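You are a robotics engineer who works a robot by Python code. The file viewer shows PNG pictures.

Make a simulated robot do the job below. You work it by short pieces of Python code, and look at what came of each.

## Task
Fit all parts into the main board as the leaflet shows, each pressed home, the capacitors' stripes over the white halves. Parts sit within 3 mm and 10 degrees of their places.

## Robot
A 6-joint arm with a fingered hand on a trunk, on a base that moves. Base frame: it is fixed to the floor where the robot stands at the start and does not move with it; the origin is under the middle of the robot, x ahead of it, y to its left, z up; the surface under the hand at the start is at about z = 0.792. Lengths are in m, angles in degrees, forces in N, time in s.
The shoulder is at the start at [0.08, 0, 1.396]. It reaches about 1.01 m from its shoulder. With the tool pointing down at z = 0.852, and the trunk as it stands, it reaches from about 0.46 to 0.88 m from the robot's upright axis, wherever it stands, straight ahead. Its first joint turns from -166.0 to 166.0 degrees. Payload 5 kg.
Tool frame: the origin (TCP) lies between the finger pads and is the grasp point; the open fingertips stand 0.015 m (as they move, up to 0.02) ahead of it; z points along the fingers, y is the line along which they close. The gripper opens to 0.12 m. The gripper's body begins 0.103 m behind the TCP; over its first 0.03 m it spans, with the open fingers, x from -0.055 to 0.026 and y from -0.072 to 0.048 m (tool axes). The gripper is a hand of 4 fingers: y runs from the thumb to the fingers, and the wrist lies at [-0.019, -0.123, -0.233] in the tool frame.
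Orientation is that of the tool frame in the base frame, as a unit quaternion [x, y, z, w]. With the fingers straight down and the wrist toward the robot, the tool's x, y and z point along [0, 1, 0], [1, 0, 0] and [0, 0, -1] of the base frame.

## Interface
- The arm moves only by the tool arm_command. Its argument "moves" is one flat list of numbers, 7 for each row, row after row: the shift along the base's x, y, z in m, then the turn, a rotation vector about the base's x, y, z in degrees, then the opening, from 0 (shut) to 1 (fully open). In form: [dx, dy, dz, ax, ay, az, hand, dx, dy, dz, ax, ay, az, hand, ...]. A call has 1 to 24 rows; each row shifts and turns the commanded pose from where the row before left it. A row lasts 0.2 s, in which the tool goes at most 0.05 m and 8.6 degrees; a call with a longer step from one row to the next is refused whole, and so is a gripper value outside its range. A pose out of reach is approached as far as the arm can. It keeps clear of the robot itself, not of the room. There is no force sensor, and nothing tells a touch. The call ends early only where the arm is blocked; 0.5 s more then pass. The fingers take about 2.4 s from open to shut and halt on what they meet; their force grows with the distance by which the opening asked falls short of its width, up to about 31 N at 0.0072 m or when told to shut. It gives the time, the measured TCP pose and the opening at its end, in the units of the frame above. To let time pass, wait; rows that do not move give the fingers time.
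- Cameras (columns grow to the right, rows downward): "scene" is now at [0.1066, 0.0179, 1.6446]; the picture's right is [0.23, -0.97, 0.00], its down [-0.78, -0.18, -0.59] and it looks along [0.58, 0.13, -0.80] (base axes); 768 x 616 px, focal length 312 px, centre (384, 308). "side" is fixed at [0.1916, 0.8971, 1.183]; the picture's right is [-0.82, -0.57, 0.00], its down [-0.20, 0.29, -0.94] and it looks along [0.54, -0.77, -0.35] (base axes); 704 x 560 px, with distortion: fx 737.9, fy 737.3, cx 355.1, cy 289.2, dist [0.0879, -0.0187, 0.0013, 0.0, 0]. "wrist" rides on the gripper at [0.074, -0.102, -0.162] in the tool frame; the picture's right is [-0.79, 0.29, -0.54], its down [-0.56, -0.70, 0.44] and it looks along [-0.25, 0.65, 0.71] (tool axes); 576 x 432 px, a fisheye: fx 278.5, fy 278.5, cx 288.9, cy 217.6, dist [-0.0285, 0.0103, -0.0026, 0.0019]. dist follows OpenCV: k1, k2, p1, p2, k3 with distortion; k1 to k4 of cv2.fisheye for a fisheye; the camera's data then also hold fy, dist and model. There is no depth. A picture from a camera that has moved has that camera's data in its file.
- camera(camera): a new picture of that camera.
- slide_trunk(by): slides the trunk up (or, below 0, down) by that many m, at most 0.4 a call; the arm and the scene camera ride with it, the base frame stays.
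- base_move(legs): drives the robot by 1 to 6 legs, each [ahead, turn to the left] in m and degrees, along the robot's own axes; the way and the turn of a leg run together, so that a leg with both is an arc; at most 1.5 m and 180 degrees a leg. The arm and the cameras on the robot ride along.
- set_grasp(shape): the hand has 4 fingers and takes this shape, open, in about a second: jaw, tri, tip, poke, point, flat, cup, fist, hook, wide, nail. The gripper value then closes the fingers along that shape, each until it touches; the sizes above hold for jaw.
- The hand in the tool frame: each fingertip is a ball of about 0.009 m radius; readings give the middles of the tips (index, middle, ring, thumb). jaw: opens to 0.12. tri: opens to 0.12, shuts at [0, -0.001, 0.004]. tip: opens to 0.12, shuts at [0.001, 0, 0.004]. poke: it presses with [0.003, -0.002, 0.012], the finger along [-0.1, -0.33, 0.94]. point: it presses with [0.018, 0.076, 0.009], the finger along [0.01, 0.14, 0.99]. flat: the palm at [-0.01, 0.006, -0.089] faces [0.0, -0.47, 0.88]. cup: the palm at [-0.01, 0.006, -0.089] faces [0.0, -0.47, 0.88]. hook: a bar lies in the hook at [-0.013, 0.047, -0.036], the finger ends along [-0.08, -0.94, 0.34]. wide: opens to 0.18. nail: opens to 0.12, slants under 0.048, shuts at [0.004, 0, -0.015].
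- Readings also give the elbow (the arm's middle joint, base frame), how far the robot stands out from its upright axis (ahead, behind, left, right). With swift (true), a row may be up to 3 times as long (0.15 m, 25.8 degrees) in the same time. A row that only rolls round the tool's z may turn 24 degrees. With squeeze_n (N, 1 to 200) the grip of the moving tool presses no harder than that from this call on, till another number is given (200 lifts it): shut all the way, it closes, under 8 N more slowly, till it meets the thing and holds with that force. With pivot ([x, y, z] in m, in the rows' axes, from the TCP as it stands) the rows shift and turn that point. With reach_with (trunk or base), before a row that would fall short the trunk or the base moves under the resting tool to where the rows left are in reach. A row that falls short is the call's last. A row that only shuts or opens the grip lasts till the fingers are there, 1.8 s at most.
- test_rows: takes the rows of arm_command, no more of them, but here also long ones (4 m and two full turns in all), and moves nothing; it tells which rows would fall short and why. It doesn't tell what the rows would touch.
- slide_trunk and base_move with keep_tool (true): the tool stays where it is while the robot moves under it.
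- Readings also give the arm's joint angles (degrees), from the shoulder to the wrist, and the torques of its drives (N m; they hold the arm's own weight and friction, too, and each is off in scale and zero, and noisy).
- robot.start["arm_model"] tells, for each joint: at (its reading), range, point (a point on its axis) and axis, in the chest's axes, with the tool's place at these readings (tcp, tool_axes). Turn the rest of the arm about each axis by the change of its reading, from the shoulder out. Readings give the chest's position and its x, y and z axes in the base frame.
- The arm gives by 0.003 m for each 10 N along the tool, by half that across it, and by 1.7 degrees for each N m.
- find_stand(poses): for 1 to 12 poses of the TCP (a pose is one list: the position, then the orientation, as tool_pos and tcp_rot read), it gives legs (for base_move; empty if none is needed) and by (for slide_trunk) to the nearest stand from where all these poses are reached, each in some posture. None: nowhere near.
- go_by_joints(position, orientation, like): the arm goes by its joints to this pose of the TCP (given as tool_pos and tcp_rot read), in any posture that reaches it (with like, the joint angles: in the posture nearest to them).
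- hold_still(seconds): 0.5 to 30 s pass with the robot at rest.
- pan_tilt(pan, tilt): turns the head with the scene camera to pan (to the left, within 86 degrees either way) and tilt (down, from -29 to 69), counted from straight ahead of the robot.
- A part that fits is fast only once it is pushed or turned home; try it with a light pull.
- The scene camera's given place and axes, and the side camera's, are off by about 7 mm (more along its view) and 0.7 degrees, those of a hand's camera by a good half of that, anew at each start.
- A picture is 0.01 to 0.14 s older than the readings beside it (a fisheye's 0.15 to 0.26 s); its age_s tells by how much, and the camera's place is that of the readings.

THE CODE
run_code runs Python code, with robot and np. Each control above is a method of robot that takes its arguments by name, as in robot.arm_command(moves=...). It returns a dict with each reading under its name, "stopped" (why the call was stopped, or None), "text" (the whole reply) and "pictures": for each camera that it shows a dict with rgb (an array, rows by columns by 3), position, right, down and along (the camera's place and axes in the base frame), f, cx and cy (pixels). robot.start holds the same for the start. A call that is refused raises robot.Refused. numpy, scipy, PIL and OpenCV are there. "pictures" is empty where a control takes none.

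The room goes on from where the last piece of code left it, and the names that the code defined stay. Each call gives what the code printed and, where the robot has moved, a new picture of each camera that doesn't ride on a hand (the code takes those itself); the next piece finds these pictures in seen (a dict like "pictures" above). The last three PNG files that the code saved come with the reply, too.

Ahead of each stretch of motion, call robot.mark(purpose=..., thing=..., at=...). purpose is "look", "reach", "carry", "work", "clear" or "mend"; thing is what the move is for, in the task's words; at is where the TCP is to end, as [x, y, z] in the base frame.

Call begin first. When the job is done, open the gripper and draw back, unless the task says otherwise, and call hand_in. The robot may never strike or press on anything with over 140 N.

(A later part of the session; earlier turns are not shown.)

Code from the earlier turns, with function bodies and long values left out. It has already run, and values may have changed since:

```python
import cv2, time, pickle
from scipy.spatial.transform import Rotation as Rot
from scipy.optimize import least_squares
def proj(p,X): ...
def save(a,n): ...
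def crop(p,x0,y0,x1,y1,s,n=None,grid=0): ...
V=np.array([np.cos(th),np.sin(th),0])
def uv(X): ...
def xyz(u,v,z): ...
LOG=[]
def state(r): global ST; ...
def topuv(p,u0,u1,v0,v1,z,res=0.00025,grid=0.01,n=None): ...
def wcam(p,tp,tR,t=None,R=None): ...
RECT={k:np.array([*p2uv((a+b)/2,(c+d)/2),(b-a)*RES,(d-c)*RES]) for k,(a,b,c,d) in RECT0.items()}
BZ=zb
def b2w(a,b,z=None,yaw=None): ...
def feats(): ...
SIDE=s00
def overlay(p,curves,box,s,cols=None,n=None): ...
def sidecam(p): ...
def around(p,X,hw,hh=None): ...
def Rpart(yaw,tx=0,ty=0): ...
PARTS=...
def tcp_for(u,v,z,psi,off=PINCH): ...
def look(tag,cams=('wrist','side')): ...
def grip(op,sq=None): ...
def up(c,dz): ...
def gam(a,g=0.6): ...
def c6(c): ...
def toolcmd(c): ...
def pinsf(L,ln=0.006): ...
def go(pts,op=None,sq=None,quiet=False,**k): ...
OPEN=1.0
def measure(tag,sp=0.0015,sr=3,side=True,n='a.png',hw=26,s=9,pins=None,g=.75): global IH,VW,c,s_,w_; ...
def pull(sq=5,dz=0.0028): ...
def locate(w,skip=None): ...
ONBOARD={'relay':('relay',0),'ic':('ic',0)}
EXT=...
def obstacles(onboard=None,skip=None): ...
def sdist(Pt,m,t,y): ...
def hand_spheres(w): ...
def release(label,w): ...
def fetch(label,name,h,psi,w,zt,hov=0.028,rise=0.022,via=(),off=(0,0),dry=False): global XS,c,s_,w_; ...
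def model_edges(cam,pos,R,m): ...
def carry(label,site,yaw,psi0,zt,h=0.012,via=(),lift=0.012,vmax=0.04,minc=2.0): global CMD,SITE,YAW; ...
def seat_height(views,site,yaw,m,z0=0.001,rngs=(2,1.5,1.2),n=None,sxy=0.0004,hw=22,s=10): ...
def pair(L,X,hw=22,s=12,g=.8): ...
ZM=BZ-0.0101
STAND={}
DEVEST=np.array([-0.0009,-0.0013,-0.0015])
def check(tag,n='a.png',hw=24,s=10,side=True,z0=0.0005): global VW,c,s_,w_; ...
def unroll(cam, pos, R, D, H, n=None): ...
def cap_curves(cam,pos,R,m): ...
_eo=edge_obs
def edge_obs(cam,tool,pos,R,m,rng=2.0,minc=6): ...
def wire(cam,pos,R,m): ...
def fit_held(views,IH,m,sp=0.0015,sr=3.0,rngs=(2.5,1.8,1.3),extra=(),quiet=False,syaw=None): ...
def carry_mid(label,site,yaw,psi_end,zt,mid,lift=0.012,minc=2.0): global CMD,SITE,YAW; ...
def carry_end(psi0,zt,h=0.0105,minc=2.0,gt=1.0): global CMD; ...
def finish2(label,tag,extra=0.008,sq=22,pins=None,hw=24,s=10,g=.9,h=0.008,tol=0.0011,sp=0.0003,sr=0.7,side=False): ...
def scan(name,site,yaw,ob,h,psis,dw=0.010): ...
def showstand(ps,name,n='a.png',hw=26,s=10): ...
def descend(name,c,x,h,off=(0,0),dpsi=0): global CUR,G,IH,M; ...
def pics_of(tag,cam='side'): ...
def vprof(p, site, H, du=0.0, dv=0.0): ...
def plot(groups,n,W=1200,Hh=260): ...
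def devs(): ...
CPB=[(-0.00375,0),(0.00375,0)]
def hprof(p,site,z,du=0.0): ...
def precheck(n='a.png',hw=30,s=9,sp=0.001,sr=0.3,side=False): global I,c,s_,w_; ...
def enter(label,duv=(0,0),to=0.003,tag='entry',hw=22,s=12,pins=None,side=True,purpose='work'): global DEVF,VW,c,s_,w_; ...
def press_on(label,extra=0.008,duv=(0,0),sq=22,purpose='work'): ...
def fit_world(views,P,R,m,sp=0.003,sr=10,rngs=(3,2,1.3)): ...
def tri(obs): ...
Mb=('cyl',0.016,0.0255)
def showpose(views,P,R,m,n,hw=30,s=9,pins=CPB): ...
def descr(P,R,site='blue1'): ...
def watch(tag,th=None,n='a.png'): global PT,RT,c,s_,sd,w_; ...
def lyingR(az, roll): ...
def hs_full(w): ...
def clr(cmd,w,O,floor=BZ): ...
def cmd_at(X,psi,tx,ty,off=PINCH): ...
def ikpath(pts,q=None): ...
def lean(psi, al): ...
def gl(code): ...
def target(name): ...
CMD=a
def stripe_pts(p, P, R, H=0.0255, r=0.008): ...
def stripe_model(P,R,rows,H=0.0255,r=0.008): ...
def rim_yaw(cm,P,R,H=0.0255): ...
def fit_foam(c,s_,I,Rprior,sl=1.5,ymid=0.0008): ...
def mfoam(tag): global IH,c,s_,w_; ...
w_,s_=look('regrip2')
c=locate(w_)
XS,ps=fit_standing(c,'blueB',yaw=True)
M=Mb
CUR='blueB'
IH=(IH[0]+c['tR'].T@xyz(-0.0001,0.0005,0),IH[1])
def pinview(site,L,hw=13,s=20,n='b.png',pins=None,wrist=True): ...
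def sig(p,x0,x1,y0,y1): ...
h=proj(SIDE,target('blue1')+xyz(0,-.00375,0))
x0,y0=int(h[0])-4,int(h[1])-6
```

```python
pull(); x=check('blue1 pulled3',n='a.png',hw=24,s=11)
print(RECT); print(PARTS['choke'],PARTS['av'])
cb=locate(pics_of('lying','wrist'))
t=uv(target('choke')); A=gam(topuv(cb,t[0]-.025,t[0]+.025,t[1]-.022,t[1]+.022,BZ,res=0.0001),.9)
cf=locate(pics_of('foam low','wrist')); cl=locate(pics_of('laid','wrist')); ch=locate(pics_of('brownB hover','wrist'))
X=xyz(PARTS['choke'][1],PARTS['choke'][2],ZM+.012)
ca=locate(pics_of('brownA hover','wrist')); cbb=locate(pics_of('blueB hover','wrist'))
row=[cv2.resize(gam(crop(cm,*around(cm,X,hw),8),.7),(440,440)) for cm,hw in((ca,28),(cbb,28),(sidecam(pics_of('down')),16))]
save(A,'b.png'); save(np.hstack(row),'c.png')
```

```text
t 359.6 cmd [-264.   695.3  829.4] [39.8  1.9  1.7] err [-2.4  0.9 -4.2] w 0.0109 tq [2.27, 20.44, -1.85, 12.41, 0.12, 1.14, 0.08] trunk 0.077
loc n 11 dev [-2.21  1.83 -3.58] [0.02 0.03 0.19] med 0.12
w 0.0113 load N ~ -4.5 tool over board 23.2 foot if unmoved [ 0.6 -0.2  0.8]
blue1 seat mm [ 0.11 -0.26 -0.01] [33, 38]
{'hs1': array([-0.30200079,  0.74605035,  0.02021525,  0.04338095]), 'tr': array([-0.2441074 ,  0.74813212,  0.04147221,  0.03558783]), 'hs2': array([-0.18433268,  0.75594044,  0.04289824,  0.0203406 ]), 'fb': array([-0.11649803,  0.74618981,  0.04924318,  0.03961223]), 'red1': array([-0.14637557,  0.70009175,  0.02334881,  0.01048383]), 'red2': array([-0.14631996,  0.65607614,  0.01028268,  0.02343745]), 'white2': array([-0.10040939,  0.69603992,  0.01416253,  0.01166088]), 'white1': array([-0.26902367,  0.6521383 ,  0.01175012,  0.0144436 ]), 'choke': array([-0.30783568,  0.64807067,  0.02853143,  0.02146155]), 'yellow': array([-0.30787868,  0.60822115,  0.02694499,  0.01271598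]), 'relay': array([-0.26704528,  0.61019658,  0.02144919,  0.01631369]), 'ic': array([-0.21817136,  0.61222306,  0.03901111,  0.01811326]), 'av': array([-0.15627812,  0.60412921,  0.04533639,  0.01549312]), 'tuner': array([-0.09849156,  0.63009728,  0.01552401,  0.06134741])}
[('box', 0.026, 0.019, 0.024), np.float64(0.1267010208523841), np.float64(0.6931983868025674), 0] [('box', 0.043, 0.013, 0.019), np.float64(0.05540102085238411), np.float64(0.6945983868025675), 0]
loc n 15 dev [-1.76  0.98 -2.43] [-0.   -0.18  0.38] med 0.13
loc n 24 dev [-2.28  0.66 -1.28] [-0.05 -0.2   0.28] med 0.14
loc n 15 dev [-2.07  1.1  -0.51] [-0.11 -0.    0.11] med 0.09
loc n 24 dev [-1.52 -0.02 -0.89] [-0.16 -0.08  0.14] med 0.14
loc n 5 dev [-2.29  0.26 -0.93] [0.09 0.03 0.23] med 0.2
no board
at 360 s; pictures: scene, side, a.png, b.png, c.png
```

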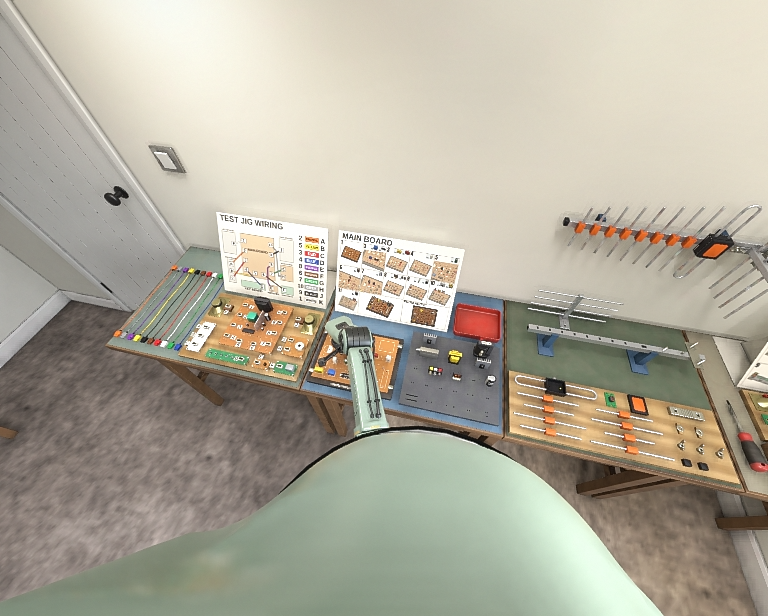

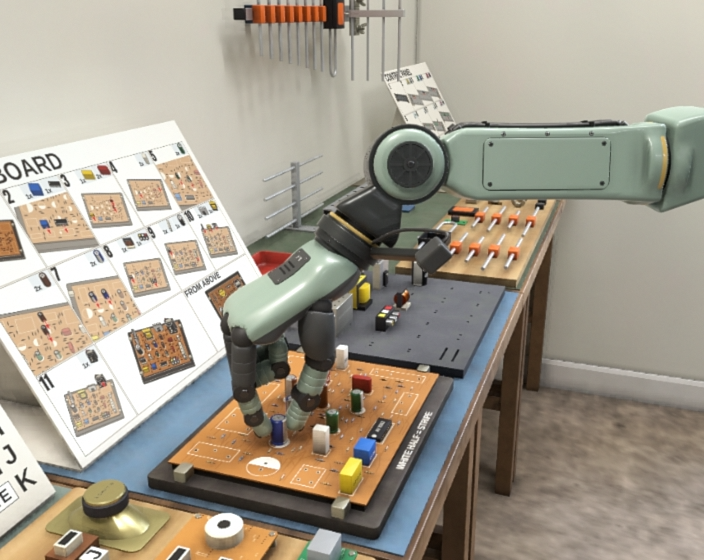

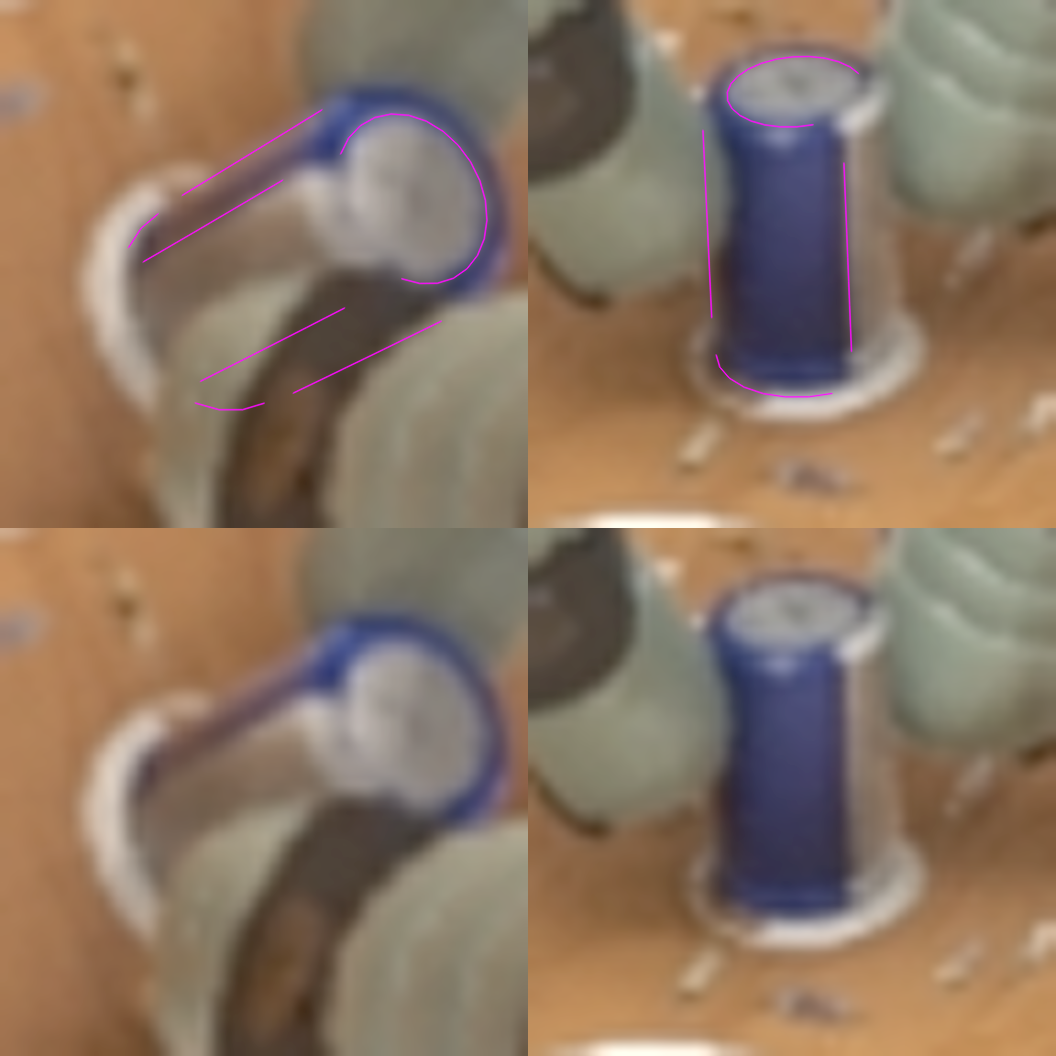

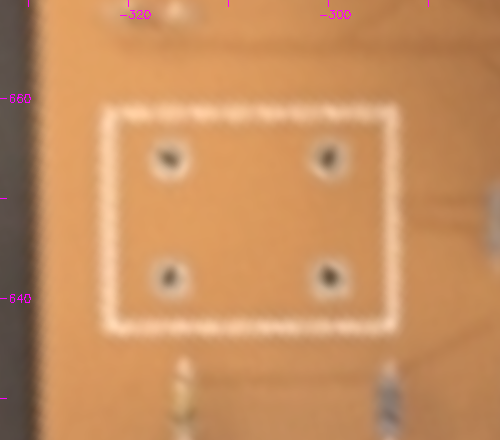

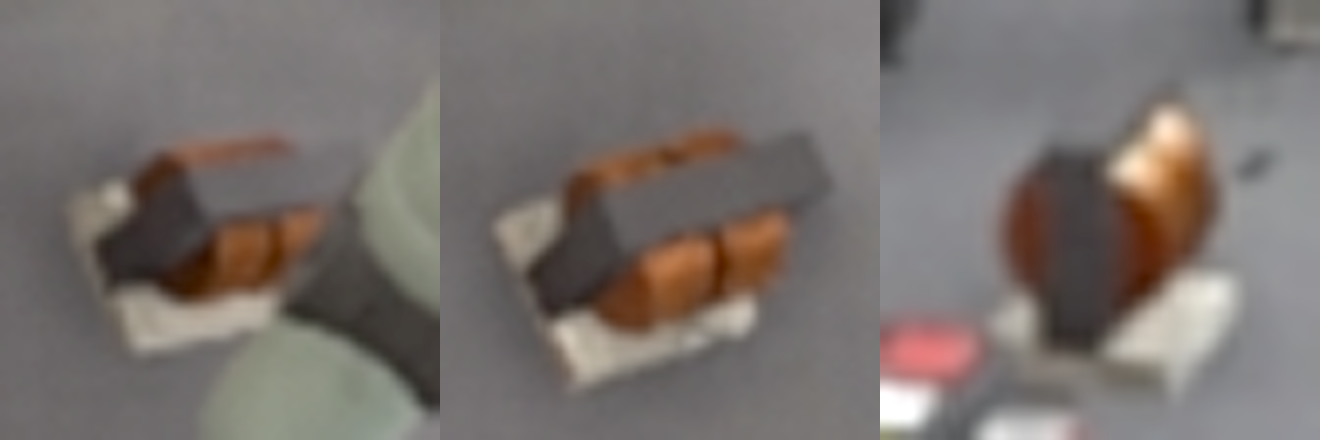

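```python
def blobs(cm,u0,u1,v0,v1,z=None,res=0.0002,thr=0.62):
    z=ZM if z is None else z
    a=topuv(cm,u0,u1,v0,v1,z,res=res,grid=0).astype(np.float32); g=a.mean(2); bg=cv2.medianBlur(g.astype(np.uint8),41).astype(np.float32)+1e-3; r=g/bg
    n,lab,st,ce=cv2.connectedComponentsWithStats((r<0.75).astype(np.uint8)); out=[]
    for i in range(1,n):
        x,y,w,h,ar=st[i]
        if 25<ar<330 and w<24 and h<24 and r[lab==i].min()<thr and x>10 and y>10 and x+w<g.shape[1]-10 and y+h<g.shape[0]-10:
            ring=a[y-8:y+h+8,x-8:x+w+8][lab[y-8:y+h+8,x-8:x+w+8]==0]
            if np.ptp(ring.mean(0))>12: continue
            yy,xx=np.nonzero(lab==i); wt=(0.8-r[yy,xx]); out.append((u0+((wt*xx).sum()/wt.sum()+OFFP)*res,v1-((wt*yy).sum()/wt.sum()+OFFP)*res))
    return np.array(out).reshape(-1,2)
```

```text
at 360 s; pictures: none, as the robot has not moved
```

```python
OFFP=0
import io,contextlib
def quiet(f,*a,**k):
    with contextlib.redirect_stdout(io.StringIO()): return f(*a,**k)
HB=[]
for i in(161,171,216,222,224,226,151,126,116):
    cm=quiet(locate,LOG[i],skip=[k for k in RECT if k in('relay','ic','yellow','red1','red2','white1','white2')]+['green1','green2','brown1','brown2','blue1','blue2'])
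    b=blobs(cm,-.03,.25,.575,.715); b=b[np.linalg.norm(np.c_[b,0*b[:,0]+ZM]-uv(cm['position']),axis=1)<0.29]
    HB.append(b); print(i,LOG[i]['tag'],len(b),'nb' in cm)
allb=np.vstack(HB); HOLES=[]
for b in allb:
    near=allb[np.linalg.norm(allb-b,axis=1)<0.0018]
    if len(near)>=2 and not any(np.linalg.norm(b-h)<0.0025 for h in HOLES): HOLES.append(near.mean(0)); print((near.mean(0)*1e3).round(1),len(near),(near.std(0)*1e3).round(2))
HOLES=np.array(HOLES)
# ---- models of several blocks
def psdf(X,pr):
    if pr[0]=='b':
        _,cx,cy,z0,sx,sy,sz=pr; q=np.abs(X-[cx,cy,z0+sz/2])-np.array([sx,sy,sz])/2
    else:
        _,ax,a0,a1,c1,c2,r=pr; o=[i for i in range(3) if i!=ax]
        q=np.stack([np.hypot(X[...,o[0]]-c1,X[...,o[1]]-c2)-r,np.abs(X[...,ax]-(a0+a1)/2)-abs(a1-a0)/2],-1)
    return np.linalg.norm(np.maximum(q,0),axis=-1)+np.minimum(q.max(-1),0)
def prim_curves(pr,cl,step=0.0015):
    out=[]; seg=lambda a,b,m=0.0012:(lambda L:np.array(a)+np.outer(np.linspace(min(m/L,.3),1-min(m/L,.3),max(2,int(L/step))),np.array(b)-np.array(a)))(np.linalg.norm(np.array(b)-np.array(a)))
    if pr[0]=='b':
        _,cx,cy,z0,sx,sy,sz=pr; C=lambda i,j,k:[cx+i*sx/2,cy+j*sy/2,z0+k*sz]
        for j in(-1,1):
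            for k in(0,1): out+=[seg(C(-1,j,k),C(1,j,k)),seg(C(j,-1,k),C(j,1,k))]
            for i in(-1,1): out.append(seg(C(i,j,0),C(i,j,1)))
    else:
        _,ax,a0,a1,c1,c2,r=pr; o=[i for i in range(3) if i!=ax]
        def Pt(a,t):
            t=np.atleast_1d(t); X=np.zeros((len(t),3)); X[:,ax]=a; X[:,o[0]]=c1+r*np.cos(t); X[:,o[1]]=c2+r*np.sin(t); return X
        for a in(a0,a1): out.append(Pt(a,np.linspace(0,2*np.pi,max(12,int(2*np.pi*r/step)))))
        d=np.array([cl[o[0]]-c1,cl[o[1]]-c2]); az=np.arctan2(d[1],d[0]); da=np.arccos(min(1,r/np.linalg.norm(d)))
        for s in(-1,1): out.append(seg(Pt(a0,az+s*da)[0],Pt(a1,az+s*da)[0]))
    return out
TS=np.r_[np.arange(0.0006,0.01,0.0006),np.arange(0.01,0.09,0.0012)]
def multi_curves(cam,pos,R,prims,idx=False,use=None):
    cl=R.T@(cam['position']-pos); out=[]
    for pi,pr in enumerate(prims):
        if use is not None and pi not in use: continue
        for ci,e in enumerate(prim_curves(pr,cl)):
            d=cl-e; d/=np.linalg.norm(d,axis=1)[:,None]; S_=e[:,None,:]+d[:,None,:]*TS[None,:,None]
            vis=np.min([psdf(S_,q).min(1) for q in prims],0)>-0.00012
            ii=np.where(vis)[0]
            for sgm in np.split(ii,np.where(np.diff(ii)>1)[0]+1):
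                if len(sgm)>=2: out.append(e[sgm])
    return out
def multi(prims,H,use=None): return ('multi',lambda cam,pos,R:multi_curves(cam,pos,R,prims,use=use),H,prims)
_model_edges1,_wire1=model_edges,wire
def model_edges(cam,pos,R,m): return m[1](cam,pos,R) if m[0]=='multi' else _model_edges1(cam,pos,R,m)
def wire(cam,pos,R,m): return [pos+e@R.T for e in m[1](cam,pos,R)] if m[0]=='multi' else _wire1(cam,pos,R,m)
```

```text
161 brownB hover 21 False
171 blueA hover 7 False
216 laid 19 False
222 foam hover 20 False
224 foam low 19 False
226 foam entry 20 False
151 brown2 transit 4 False
126 greenA hover 8 False
116 whiteB hover 8 False
[ 83.1 642.6] 6 [0.23 0.09]
[165.1 642.7] 2 [0.26 0.1 ]
[180.1 642.6] 2 [0.37 0.06]
[223.2 642.7] 4 [0.27 0.01]
[228.3 642.7] 4 [0.3 0.1]
[ -6.4 642.5] 9 [0.15 0.18]
[ 33.  642.5] 7 [0.22 0.1 ]
[ 38.1 642.5] 7 [0.2  0.14]
[ 78.  642.6] 6 [0.2  0.12]
[220.7 598.7] 5 [0.36 0.11]
[225.8 598.6] 5 [0.25 0.12]
[ 43.1 592.5] 8 [0.15 0.16]
[ 58.1 592.6] 7 [0.16 0.24]
[104.3 592.5] 6 [0.18 0.15]
[126.8 592.7] 6 [0.23 0.14]
[167.7 592.6] 4 [0.25 0.11]
[173.9 592.6] 4 [0.2  0.08]
[225.8 586.7] 5 [0.3 0.1]
[-12.6 642.6] 8 [0.14 0.19]
at 360 s; pictures: none, as the robot has not moved
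```

```python
_locate1=locate
def locate(w,skip=None):
    c=_locate1(w,skip); 
    if uv(c['tp'])[0]<-0.06: return c
    b=blobs(c,-.03,.25,.575,.82); pr=[]
    for x in b:
        d=np.linalg.norm(HOLES-x,axis=1)
        if d.min()<0.003 and np.linalg.norm(xyz(*x,ZM)-c['position'])<0.31: pr.append((xyz(*HOLES[d.argmin()],ZM),proj(c,xyz(*x,ZM))))
    if len(pr)<2: return c
    nh=len(pr); F=feats()
    if not c.get('nb'): pr+=[(b2w(*F[k]),v) for k,v in w['ob'].items()]
    X=np.array([p[0] for p in pr]); o=np.array([p[1] for p in pr])
    tp,tR=toolcmd(w['st']['cmd']); tp=0.3*(tp+xyz(*DEVEST))+0.7*(np.array(w['st']['tool_pos'])+[0,0,0.0005]+0.0005*V)
    cam=lambda x: wcam(w,tp+x[:3],Rot.from_rotvec(x[3:]).as_matrix()@tR)
    def f(x):
        r=((proj(cam(x),X)-o)/0.2).ravel(); return np.r_[np.sign(r)*2*np.sqrt(np.log1p((r/2)**2)),x[:3]/0.0012,x[3:]/0.002]
    s=least_squares(f,np.r_[c['tp']-tp,Rot.from_matrix(c['tR']@tR.T).as_rotvec()],x_scale=.001); c=cam(s.x)
    print('holes',nh,'dev',((uv(c['tp'])-c6(w['st']['cmd'])[:3])*1e3).round(2),np.degrees(uv(s.x[3:])).round(2),'med',np.median(np.linalg.norm(proj(c,X)-o,axis=1)[:nh]).round(2))
    return c
MV={i:quiet(locate,LOG[i]) for i in(138,140,149,161,171,181,183,216,218,222,224,226,228,151,126,116,104)}
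SD0=sidecam(pics_of('down'))
def calib(views,mk,x0,sig,pose,rngs=(2.5,1.8,1.3,1.2)):
    # fit shape and place; x -> prims by mk, place by pose
    x=np.array(x0,float); sig=np.array(sig,float)
    for rng in rngs:
        obs=[]
        for cm,t in views:
            P,R=pose(x); cl=R.T@(cm['position']-P); prims=mk(x); allp=np.vstack([e for pr in prims for e in prim_curves(pr,cl)])
            o=_eo(cm,t,P,R,multi(prims,0.02),rng,7); J=[]
            for k in range(len(x)):
                y=x.copy(); y[k]+=1e-6; P2,R2=pose(y); ap=np.vstack([e for pr in mk(y) for e in prim_curves(pr,cl)])
                J.append(((P2+ap@R2.T)-(P+allp@R.T))/1e-6 if len(ap)==len(allp) else 0*allp)
            ii=np.array([np.linalg.norm(allp-e,axis=1).argmin() for e in o[:,:3]],int)
            obs.append((cm,o,P+o[:,:3]@R.T,np.array(J)[:,ii]))
        xs=x.copy()
        f=lambda y:np.concatenate([((proj(cm,Xw+np.tensordot(y-xs,J,1))-o[:,3:5])*o[:,5:7]).sum(1)*o[:,7]/0.4 for cm,o,Xw,J in obs if len(o)]+[(y-x0)/sig])
        s=least_squares(f,x,loss='cauchy',f_scale=1.0,x_scale=sig); x=s.x
    print((x*1e3).round(2),[len(o[1]) for o in obs],'med',np.median(abs(s.fun)).round(2)); return x
def gallery(views,P,R,m,n,rad=0.024,px=400,g=.7,raw=False,pins=None):
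    cols=[]
    for cm in views:
        X=P+R[:,2]*m[2]*.5; d=X-cm['position']; e=np.cross(d,[0,0,1]); hw=int(np.linalg.norm(proj(cm,X+e/np.linalg.norm(e)*rad)-proj(cm,X)))+1; bx=around(cm,X,hw); s=max(2,px//(2*hw))
        cur=wire(cm,P,R,m); ex=pinsf(pins)(P,R) if pins else []
        im=gam(overlay(cm,cur+ex,bx,s,[(255,0,255)]*len(cur)+[(0,255,255)]*len(ex)),g); im=cv2.resize(im,(px,px))
        cols.append(np.vstack([im,cv2.resize(gam(crop(cm,*bx,s),g),(px,px))]))
    save(np.hstack(cols),n)
mk_choke=lambda x:[('b',0,0,0,x[2],x[3],x[4]),('b',0,0,x[4],x[5],x[6],x[7]-x[4]),('c',0,-x[8],-x[9],0,x[10],x[11]),('c',0,x[9],x[8],0,x[10],x[11])]
posef=lambda x:(xyz(x[0],x[1],ZM),Rpart(0))
x0=[.1267,.6932,.026,.019,.003,.026,.007,.024,.0095,.0005,.0135,.009]
vs=[(MV[i],MV[i]) for i in(149,181,183,228,171,138)]+[(SD0,None)]
XC=calib(vs,mk_choke,x0,[.001]*12,posef); MCH=multi(mk_choke(XC),XC[7])
gallery([MV[181],MV[228],MV[171],SD0],*posef(XC),MCH,'a.png',px=380)
```

```text
[125.66 692.78  24.43  20.54   3.78  26.9    6.85  26.74   8.77   1.18  14.27   9.19] [151, 198, 213, 211, 184, 201, 160] med 0.51
at 360 s; pictures: a.png
```

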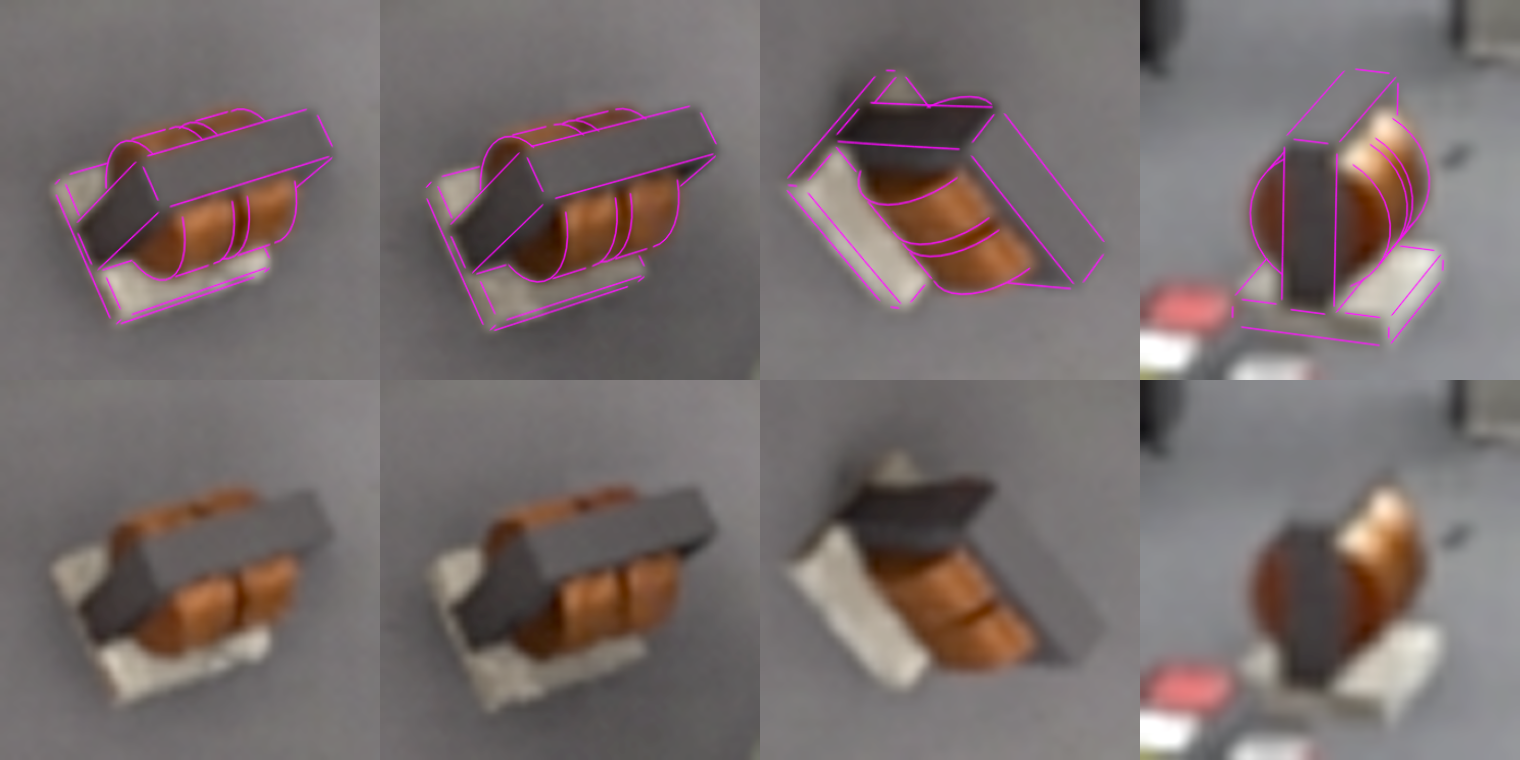

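```python
PARTS['choke']=[MCH,XC[0],XC[1],0]; EXT['choke']=('box',.027,.021,.027); CHP=[(a*.008,b*.006) for a in(-1,1) for b in(-1,1)]
ob=dict(ONBOARD); ob['blueB']=('blue1',270); t=uv(target('choke'))
for w in(.015,.022,.027): print(w,clr(tcp_for(t[0],t[1],BZ+.0145,-4),w,obstacles(ob,'choke')))
PINCH=np.array([0.0011,-0.0008,0.004]); tcp_for.__defaults__=(PINCH,)
release('blue capacitor',0.021)
ps=fetch('choke','choke',0.0155,-4,0.030,0.868,hov=0.030)
devs(); gallery([c,sidecam(s_)],*ps,MCH,'a.png',px=500)
x=seat_height([(sidecam(s_),None)],'blue1',270,Mb,n='b.png'); x=seat_height([(sidecam(s_),None)],'blue2',180,Mb)
```

```text
0.015 ([(3.8, 'yellow'), (24.2, 'relay')], 6.0)
0.022 ([(0.9, 'yellow'), (23.5, 'relay')], 6.0)
0.027 ([(-0.9, 'yellow'), (23.2, 'relay')], 6.0)
clear (np.float64(8.5), 'greenA') at grasp (np.float64(-0.006008566093829163), 'tr')
t 364.9 cmd [127.7 694.8 843.6] [-4.  0.  0.] err [-1.3  0.8 -2.5] w 0.0285 tq [1.8, 14.34, -1.85, 11.08, -0.16, 0.89, 0.09] trunk 0.077
loc n 11 dev [-2.23  1.22 -1.1 ] [0.01 0.01 0.13] med 0.09
holes 18 dev [-2.16  1.11 -1.34] [0.04 0.06 0.1 ] med 0.12
choke stands off by mm [-0.08  0.14] n 131
w 0.0285
dev now [-1.5  0.8 -2.4] [-2.2  1.1 -1.3]
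blue1 seat mm [ 0.05 -0.34  0.22] [46]
blue2 seat mm [-0.04  0.21  0.73] [56]
at 365 s; pictures: scene, side, a.png, b.png
```

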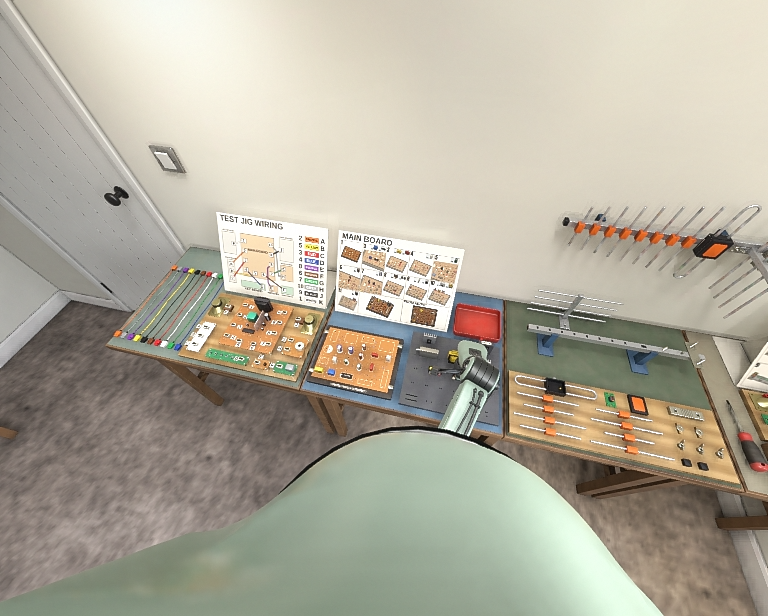

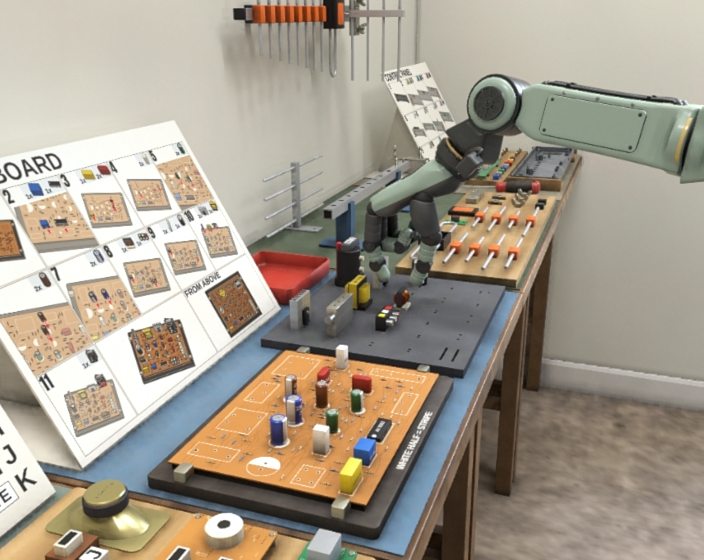

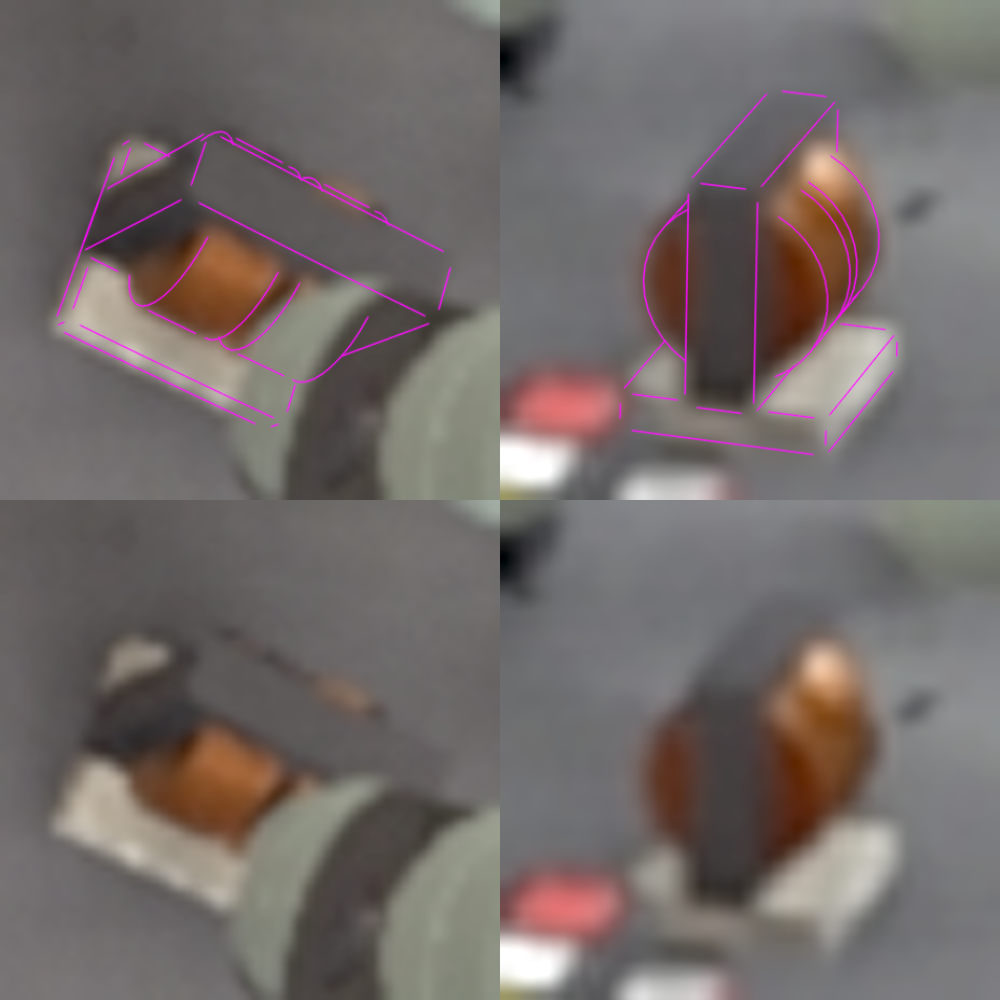

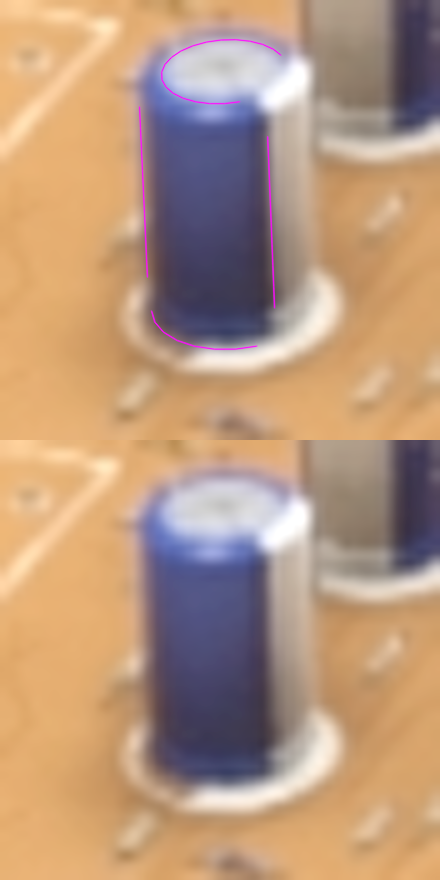

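```python
cH=c; MV[w_['id']]=c
def raws(views,X,n,rad=0.035,px=380,g=.7,rows=2):
    cols=[]
    for cm in views:
        d=X-cm['position']; e=np.cross(d,[0,0,1]); hw=int(np.linalg.norm(proj(cm,X+e/np.linalg.norm(e)*rad)-proj(cm,X)))+1; bx=around(cm,X,hw)
        im=cv2.resize(gam(crop(cm,*bx,max(2,px//(2*hw)+1)),g),(px,px)).copy(); cv2.putText(im,str(cm.get('id')),(4,16),0,.55,(255,0,255)); cols.append(im)
    k=int(np.ceil(len(cols)/rows)); cols+=[0*cols[0]]*(k*rows-len(cols)); save(np.vstack([np.hstack(cols[i*k:i*k+k]) for i in range(rows)]),n)
raws([MV[149],MV[181],MV[171],MV[216],MV[126],MV[218],cH,SD0],xyz(PARTS['tr'][1],PARTS['tr'][2],ZM+.02),'a.png')
print(PARTS['yellow'])
```

```text
[('box', 0.0245, 0.0105, 0.02), np.float64(0.1159010208523841), np.float64(0.5928983868025675), 0]
at 365 s; pictures: a.png
```

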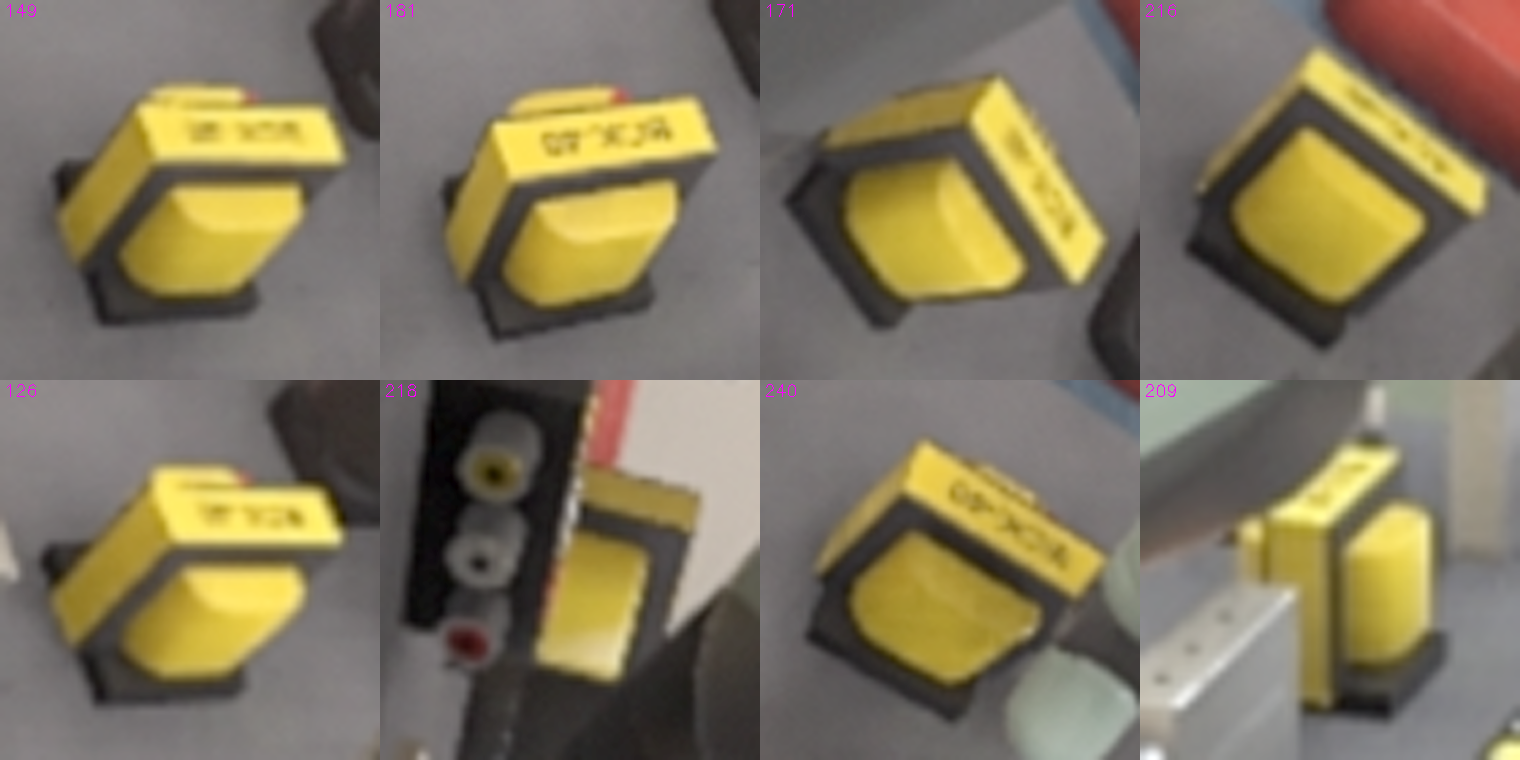

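```python
def calib(views,mk,x0,sig,pose,rngs=(2.5,1.8,1.3,1.2),use=None,x1=None):
    x0=np.array(x0,float); x=x0.copy() if x1 is None else np.array(x1,float); sig=np.array(sig,float)
    for rng in rngs:
        obs=[]
        for cm,t in views:
            P,R=pose(x); cl=R.T@(cm['position']-P); prims=mk(x); allp=np.vstack([e for pr in prims for e in prim_curves(pr,cl)])
            o=_eo(cm,t,P,R,multi(prims,0.02,use),rng,7); J=[]
            if len(o)==0: continue
            for k in range(len(x)):
                y=x.copy(); y[k]+=1e-7; P2,R2=pose(y); ap=np.vstack([e for pr in mk(y) for e in prim_curves(pr,cl)])
                J.append(((P2+ap@R2.T)-(P+allp@R.T))/1e-7 if len(ap)==len(allp) else 0*allp)
            ii=np.array([np.linalg.norm(allp-e,axis=1).argmin() for e in o[:,:3]],int)
            obs.append((cm,o,P+o[:,:3]@R.T,np.array(J)[:,ii]))
        xs=x.copy()
        f=lambda y:np.concatenate([((proj(cm,Xw+np.tensordot(y-xs,J,1))-o[:,3:5])*o[:,5:7]).sum(1)*o[:,7]/0.4 for cm,o,Xw,J in obs]+[(y-x0)/sig])
        s=least_squares(f,x,loss='cauchy',f_scale=1.0,x_scale=sig); x=s.x
    print((x*1e3).round(2),[len(o[1]) for o in obs],'med',np.median(abs(s.fun)).round(2)); return x
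mk_tr=lambda x:[('b',0,0,0,x[2],x[3],x[4]),('b',0,0,x[4],x[5],x[6],x[7]-x[4]),('b',0,0,x[8],x[9],x[10]*.68,x[11]-x[8]),('b',0,0,x[8],x[9]*.6,x[10],x[11]-x[8])]
x0=[PARTS['tr'][1],PARTS['tr'][2],.03412,.03313,.00411,.03912,.01211,.04013,.00911,.02912,.02813,.03411]
vs=[(MV[i],MV[i]) for i in(149,181,171,216,126,240,228)]+[(SD0,None)]
XT=calib(vs,mk_tr,x0,[.0015]*12,posef,rngs=(3,2.5,1.8,1.3,1.2),use=(0,1)); MTR=multi(mk_tr(XT),XT[7])
gallery([MV[181],MV[171],MV[240],SD0],*posef(XT),MTR,'a.png',px=380,rad=.035)
```

```text
[1.1113e+02 7.5380e+02 3.5040e+01 3.3540e+01 1.5000e-01 4.1310e+01 1.1760e+01 3.8830e+01 9.1100e+00 2.9120e+01 2.8130e+01 3.4110e+01] [206, 216, 199, 169, 194, 183, 215, 192] med 0.47
at 365 s; pictures: a.png
```

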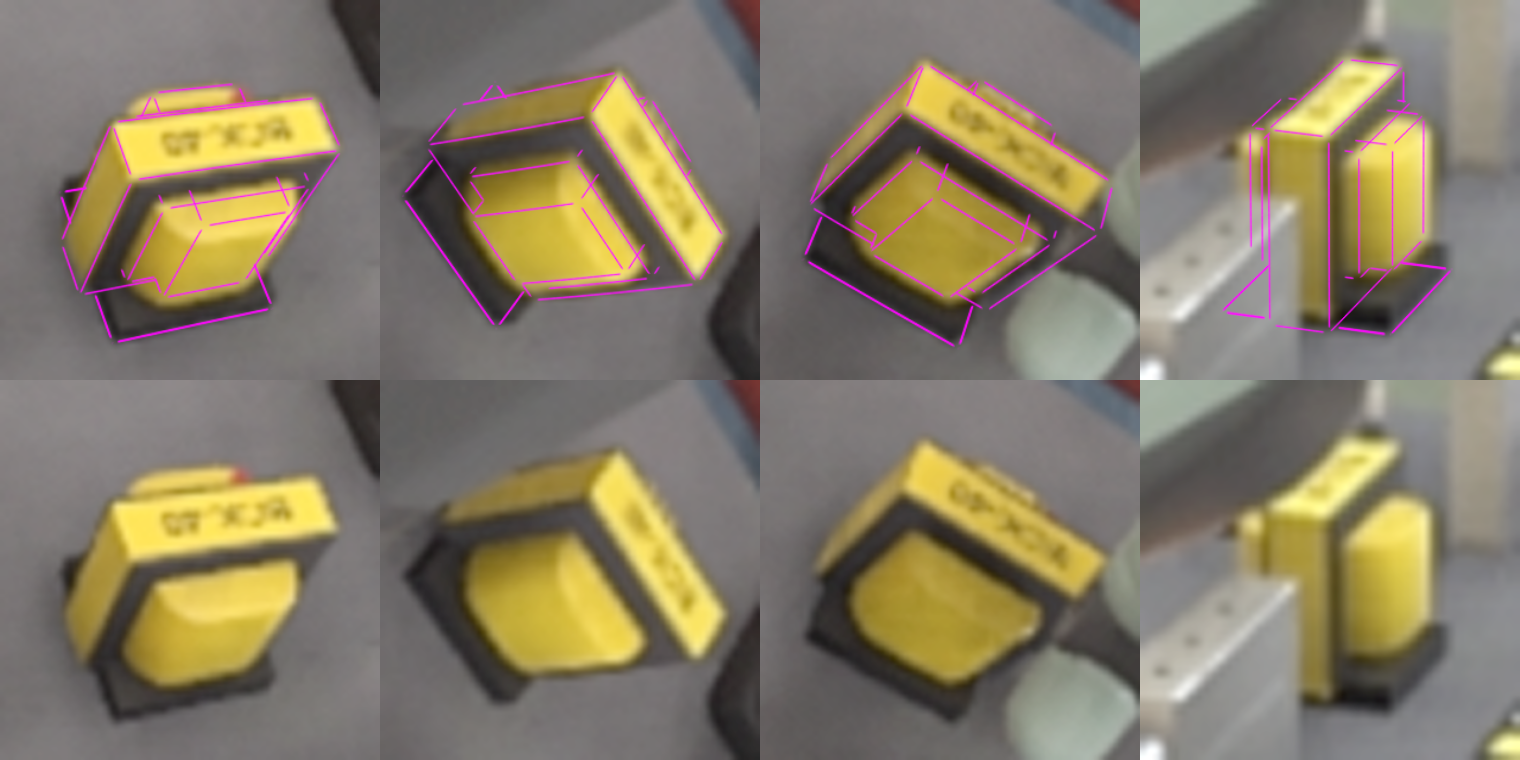

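```python
XT[4]=0.0035; XT[11]=0.0325; MTR=multi(mk_tr(XT),XT[7],use=(0,1)); PARTS['tr']=[MTR,XT[0],XT[1],0]
_sdist1=sdist
def sdist(Pt,m,t,y):
    if m[0]!='multi': return _sdist1(Pt,m,t,y)
    d=Pt-t; a=np.radians(y); X=np.stack([d[:,0]*np.cos(a)+d[:,1]*np.sin(a),-d[:,0]*np.sin(a)+d[:,1]*np.cos(a),d[:,2]],1)
    return np.min([psdf(X,p) for p in m[3]],0)
EXT['tr']=('multi',None,.039,[('b',0,0,0,.036,.034,.004),('b',0,0,0,.0415,.012,.039),('b',0,0,0,.029,.029,.033)])
def descend(name,c,x,h,off=(0,0),dpsi=0,w=None):
    global G,IH,M,CUR
    M,u,v,y=PARTS[name]; CUR=name; u+=x[0]; v+=x[1]
    dev=uv(c['tp'])-CMD[:3]
    G=c6(tcp_for(u+off[0],v+off[1],ZM+h,CMD[3]+dpsi,PINCH)); tp,tR=toolcmd(G); IH=(tR.T@(xyz(u,v,ZM+STAND.get(name,0))-tp),tR.T@Rpart(y+x[2]))
    print('clear',clr(G,w or OPEN*.12,obstacles(skip=name),ZM)); G[:3]-=dev
    dz=CMD[2]-G[2]
    go([up(G,dz*0.55),G],vmax=0.012,op=None if w is None else w/0.12,opfrac=(0,0.4))
descend('choke',cH,XS,0.0148,off=(0,-0.001),w=0.0255)
w_,s_=look('choke open'); c=locate(w_); devs(); print(ST['fingertips'])
P0=(xyz(XC[0],XC[1],ZM),Rpart(0)); IH=(c['tR'].T@(P0[0]-c['tp']),c['tR'].T@P0[1]); print(IH[0]*1e3)
cO,sO=c,s_; gallery([c,sidecam(s_)],*P0,MCH,'a.png',px=500,rad=.035)
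```

```text
clear ([(1.6, 'tr'), (21.1, 'hsB')], 5.8)
t 366.5 cmd [128.9 691.5 812.7] [-4.  0.  0.] err [-1.4  0.9 -2.3] w 0.0254 tq [2.55, 14.19, -1.89, 11.01, 0.04, 0.74, -0.01] trunk 0.077
loc n 8 dev [-2.44  0.76 -1.24] [0.03 0.   0.08] med 0.09
holes 18 dev [-2.44  0.95 -1.56] [0.06 0.05 0.11] med 0.13
dev now [-1.3  0.5 -2.2] [-2.4  1.  -1.6]
[[0.0011, 0.0223, 0.0049], [-0.0108, -0.0044, -0.0559], [-0.0335, -0.0092, -0.064], [0.0, -0.0229, 0.004]]
[ 0.79068792  0.21994282 18.58765277]
at 367 s; pictures: scene, side, a.png
```

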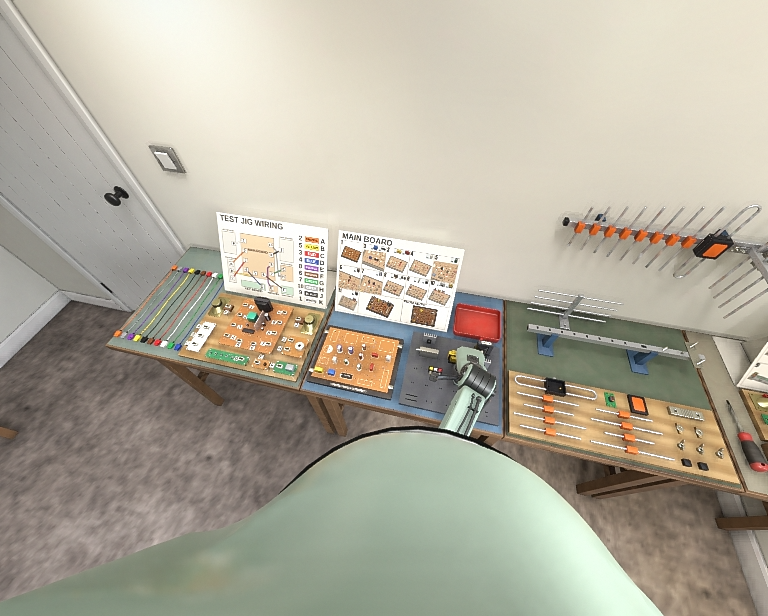

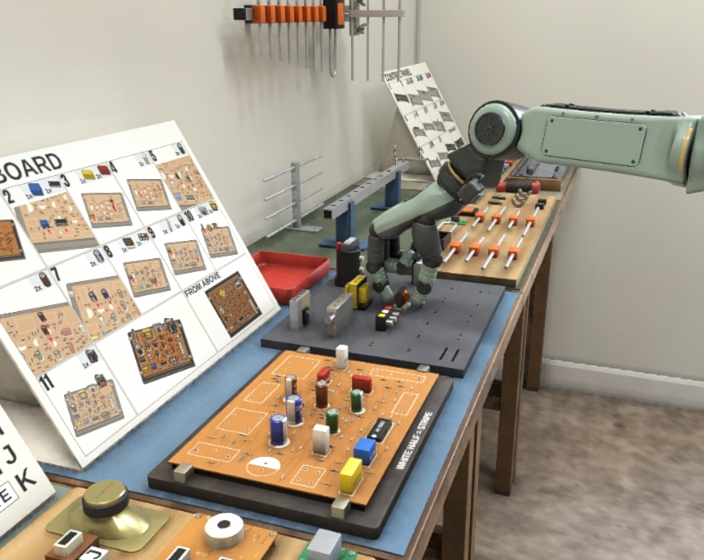

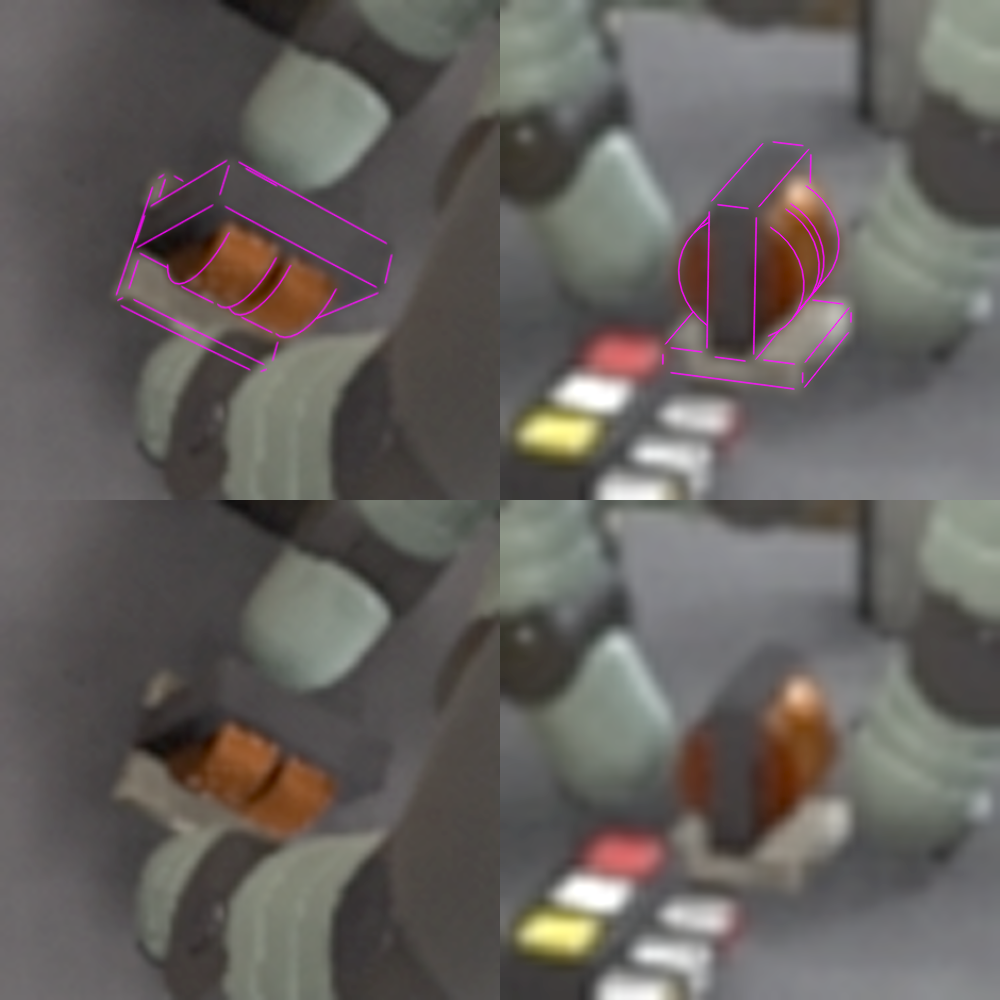

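```python
grip(0,10); print(ST['fingertips'])
DEVEST=np.array([-0.0016,0.0004,-0.0018])
carry('choke','choke',0,-4,0.867,h=0.012)
measure('choke above',pins=CHP,hw=28,s=9); print(IH[0]*1e3)
save(gam(topuv(sidecam(s_),.09,.16,.67,.715,ZM,res=0.00015),.8),'b.png')
```

```text
t 368.3 cmd [128.9 691.5 812.7] [-4.  0.  0.] err [-1.3  0.4 -2.4] w 0.0136 tq [2.25, 14.51, -1.87, 10.99, -0.12, 0.82, 0.06] trunk 0.077
[[0.0018, 0.0153, 0.0056], [-0.0106, -0.0033, -0.0632], [-0.0325, -0.0081, -0.071], [-0.0002, -0.0168, 0.0032]]
clear (np.float64(8.8), 'tr') seated (np.float64(-0.0016498210641366952), 'yellow')
t 372.2 cmd [-305.4  647.1  835. ] [-3.7  0.1  0.1] err [-1.5  2.3 -1.5] w 0.0135 tq [2.47, 17.57, -1.88, 10.85, -1.43, 0.47, -0.01] trunk 0.077
loc n 13 dev [-0.96  2.1  -1.93] [-0.06  0.06  0.22] med 0.13
w 0.0135 [[0.0018, 0.0153, 0.0056], [-0.0002, -0.0168, 0.0032]]
fit: shift mm(tool) [ 0.42 -0.67 -1.45] rot deg(tool) [ 1.6 -0.6 -0.1] sd rot [0.2 0.3 0.3] n/med [(119, 0.22), (160, 0.18)]
choke foot off mm (u,v,z) [ 0.33  0.5  13.33] yaw off 0.4 lean of axis to u,v deg [-0.5  1.7]
[ 1.00703342 -0.96928209 17.12562599]
at 373 s; pictures: scene, side, a.png, b.png
```

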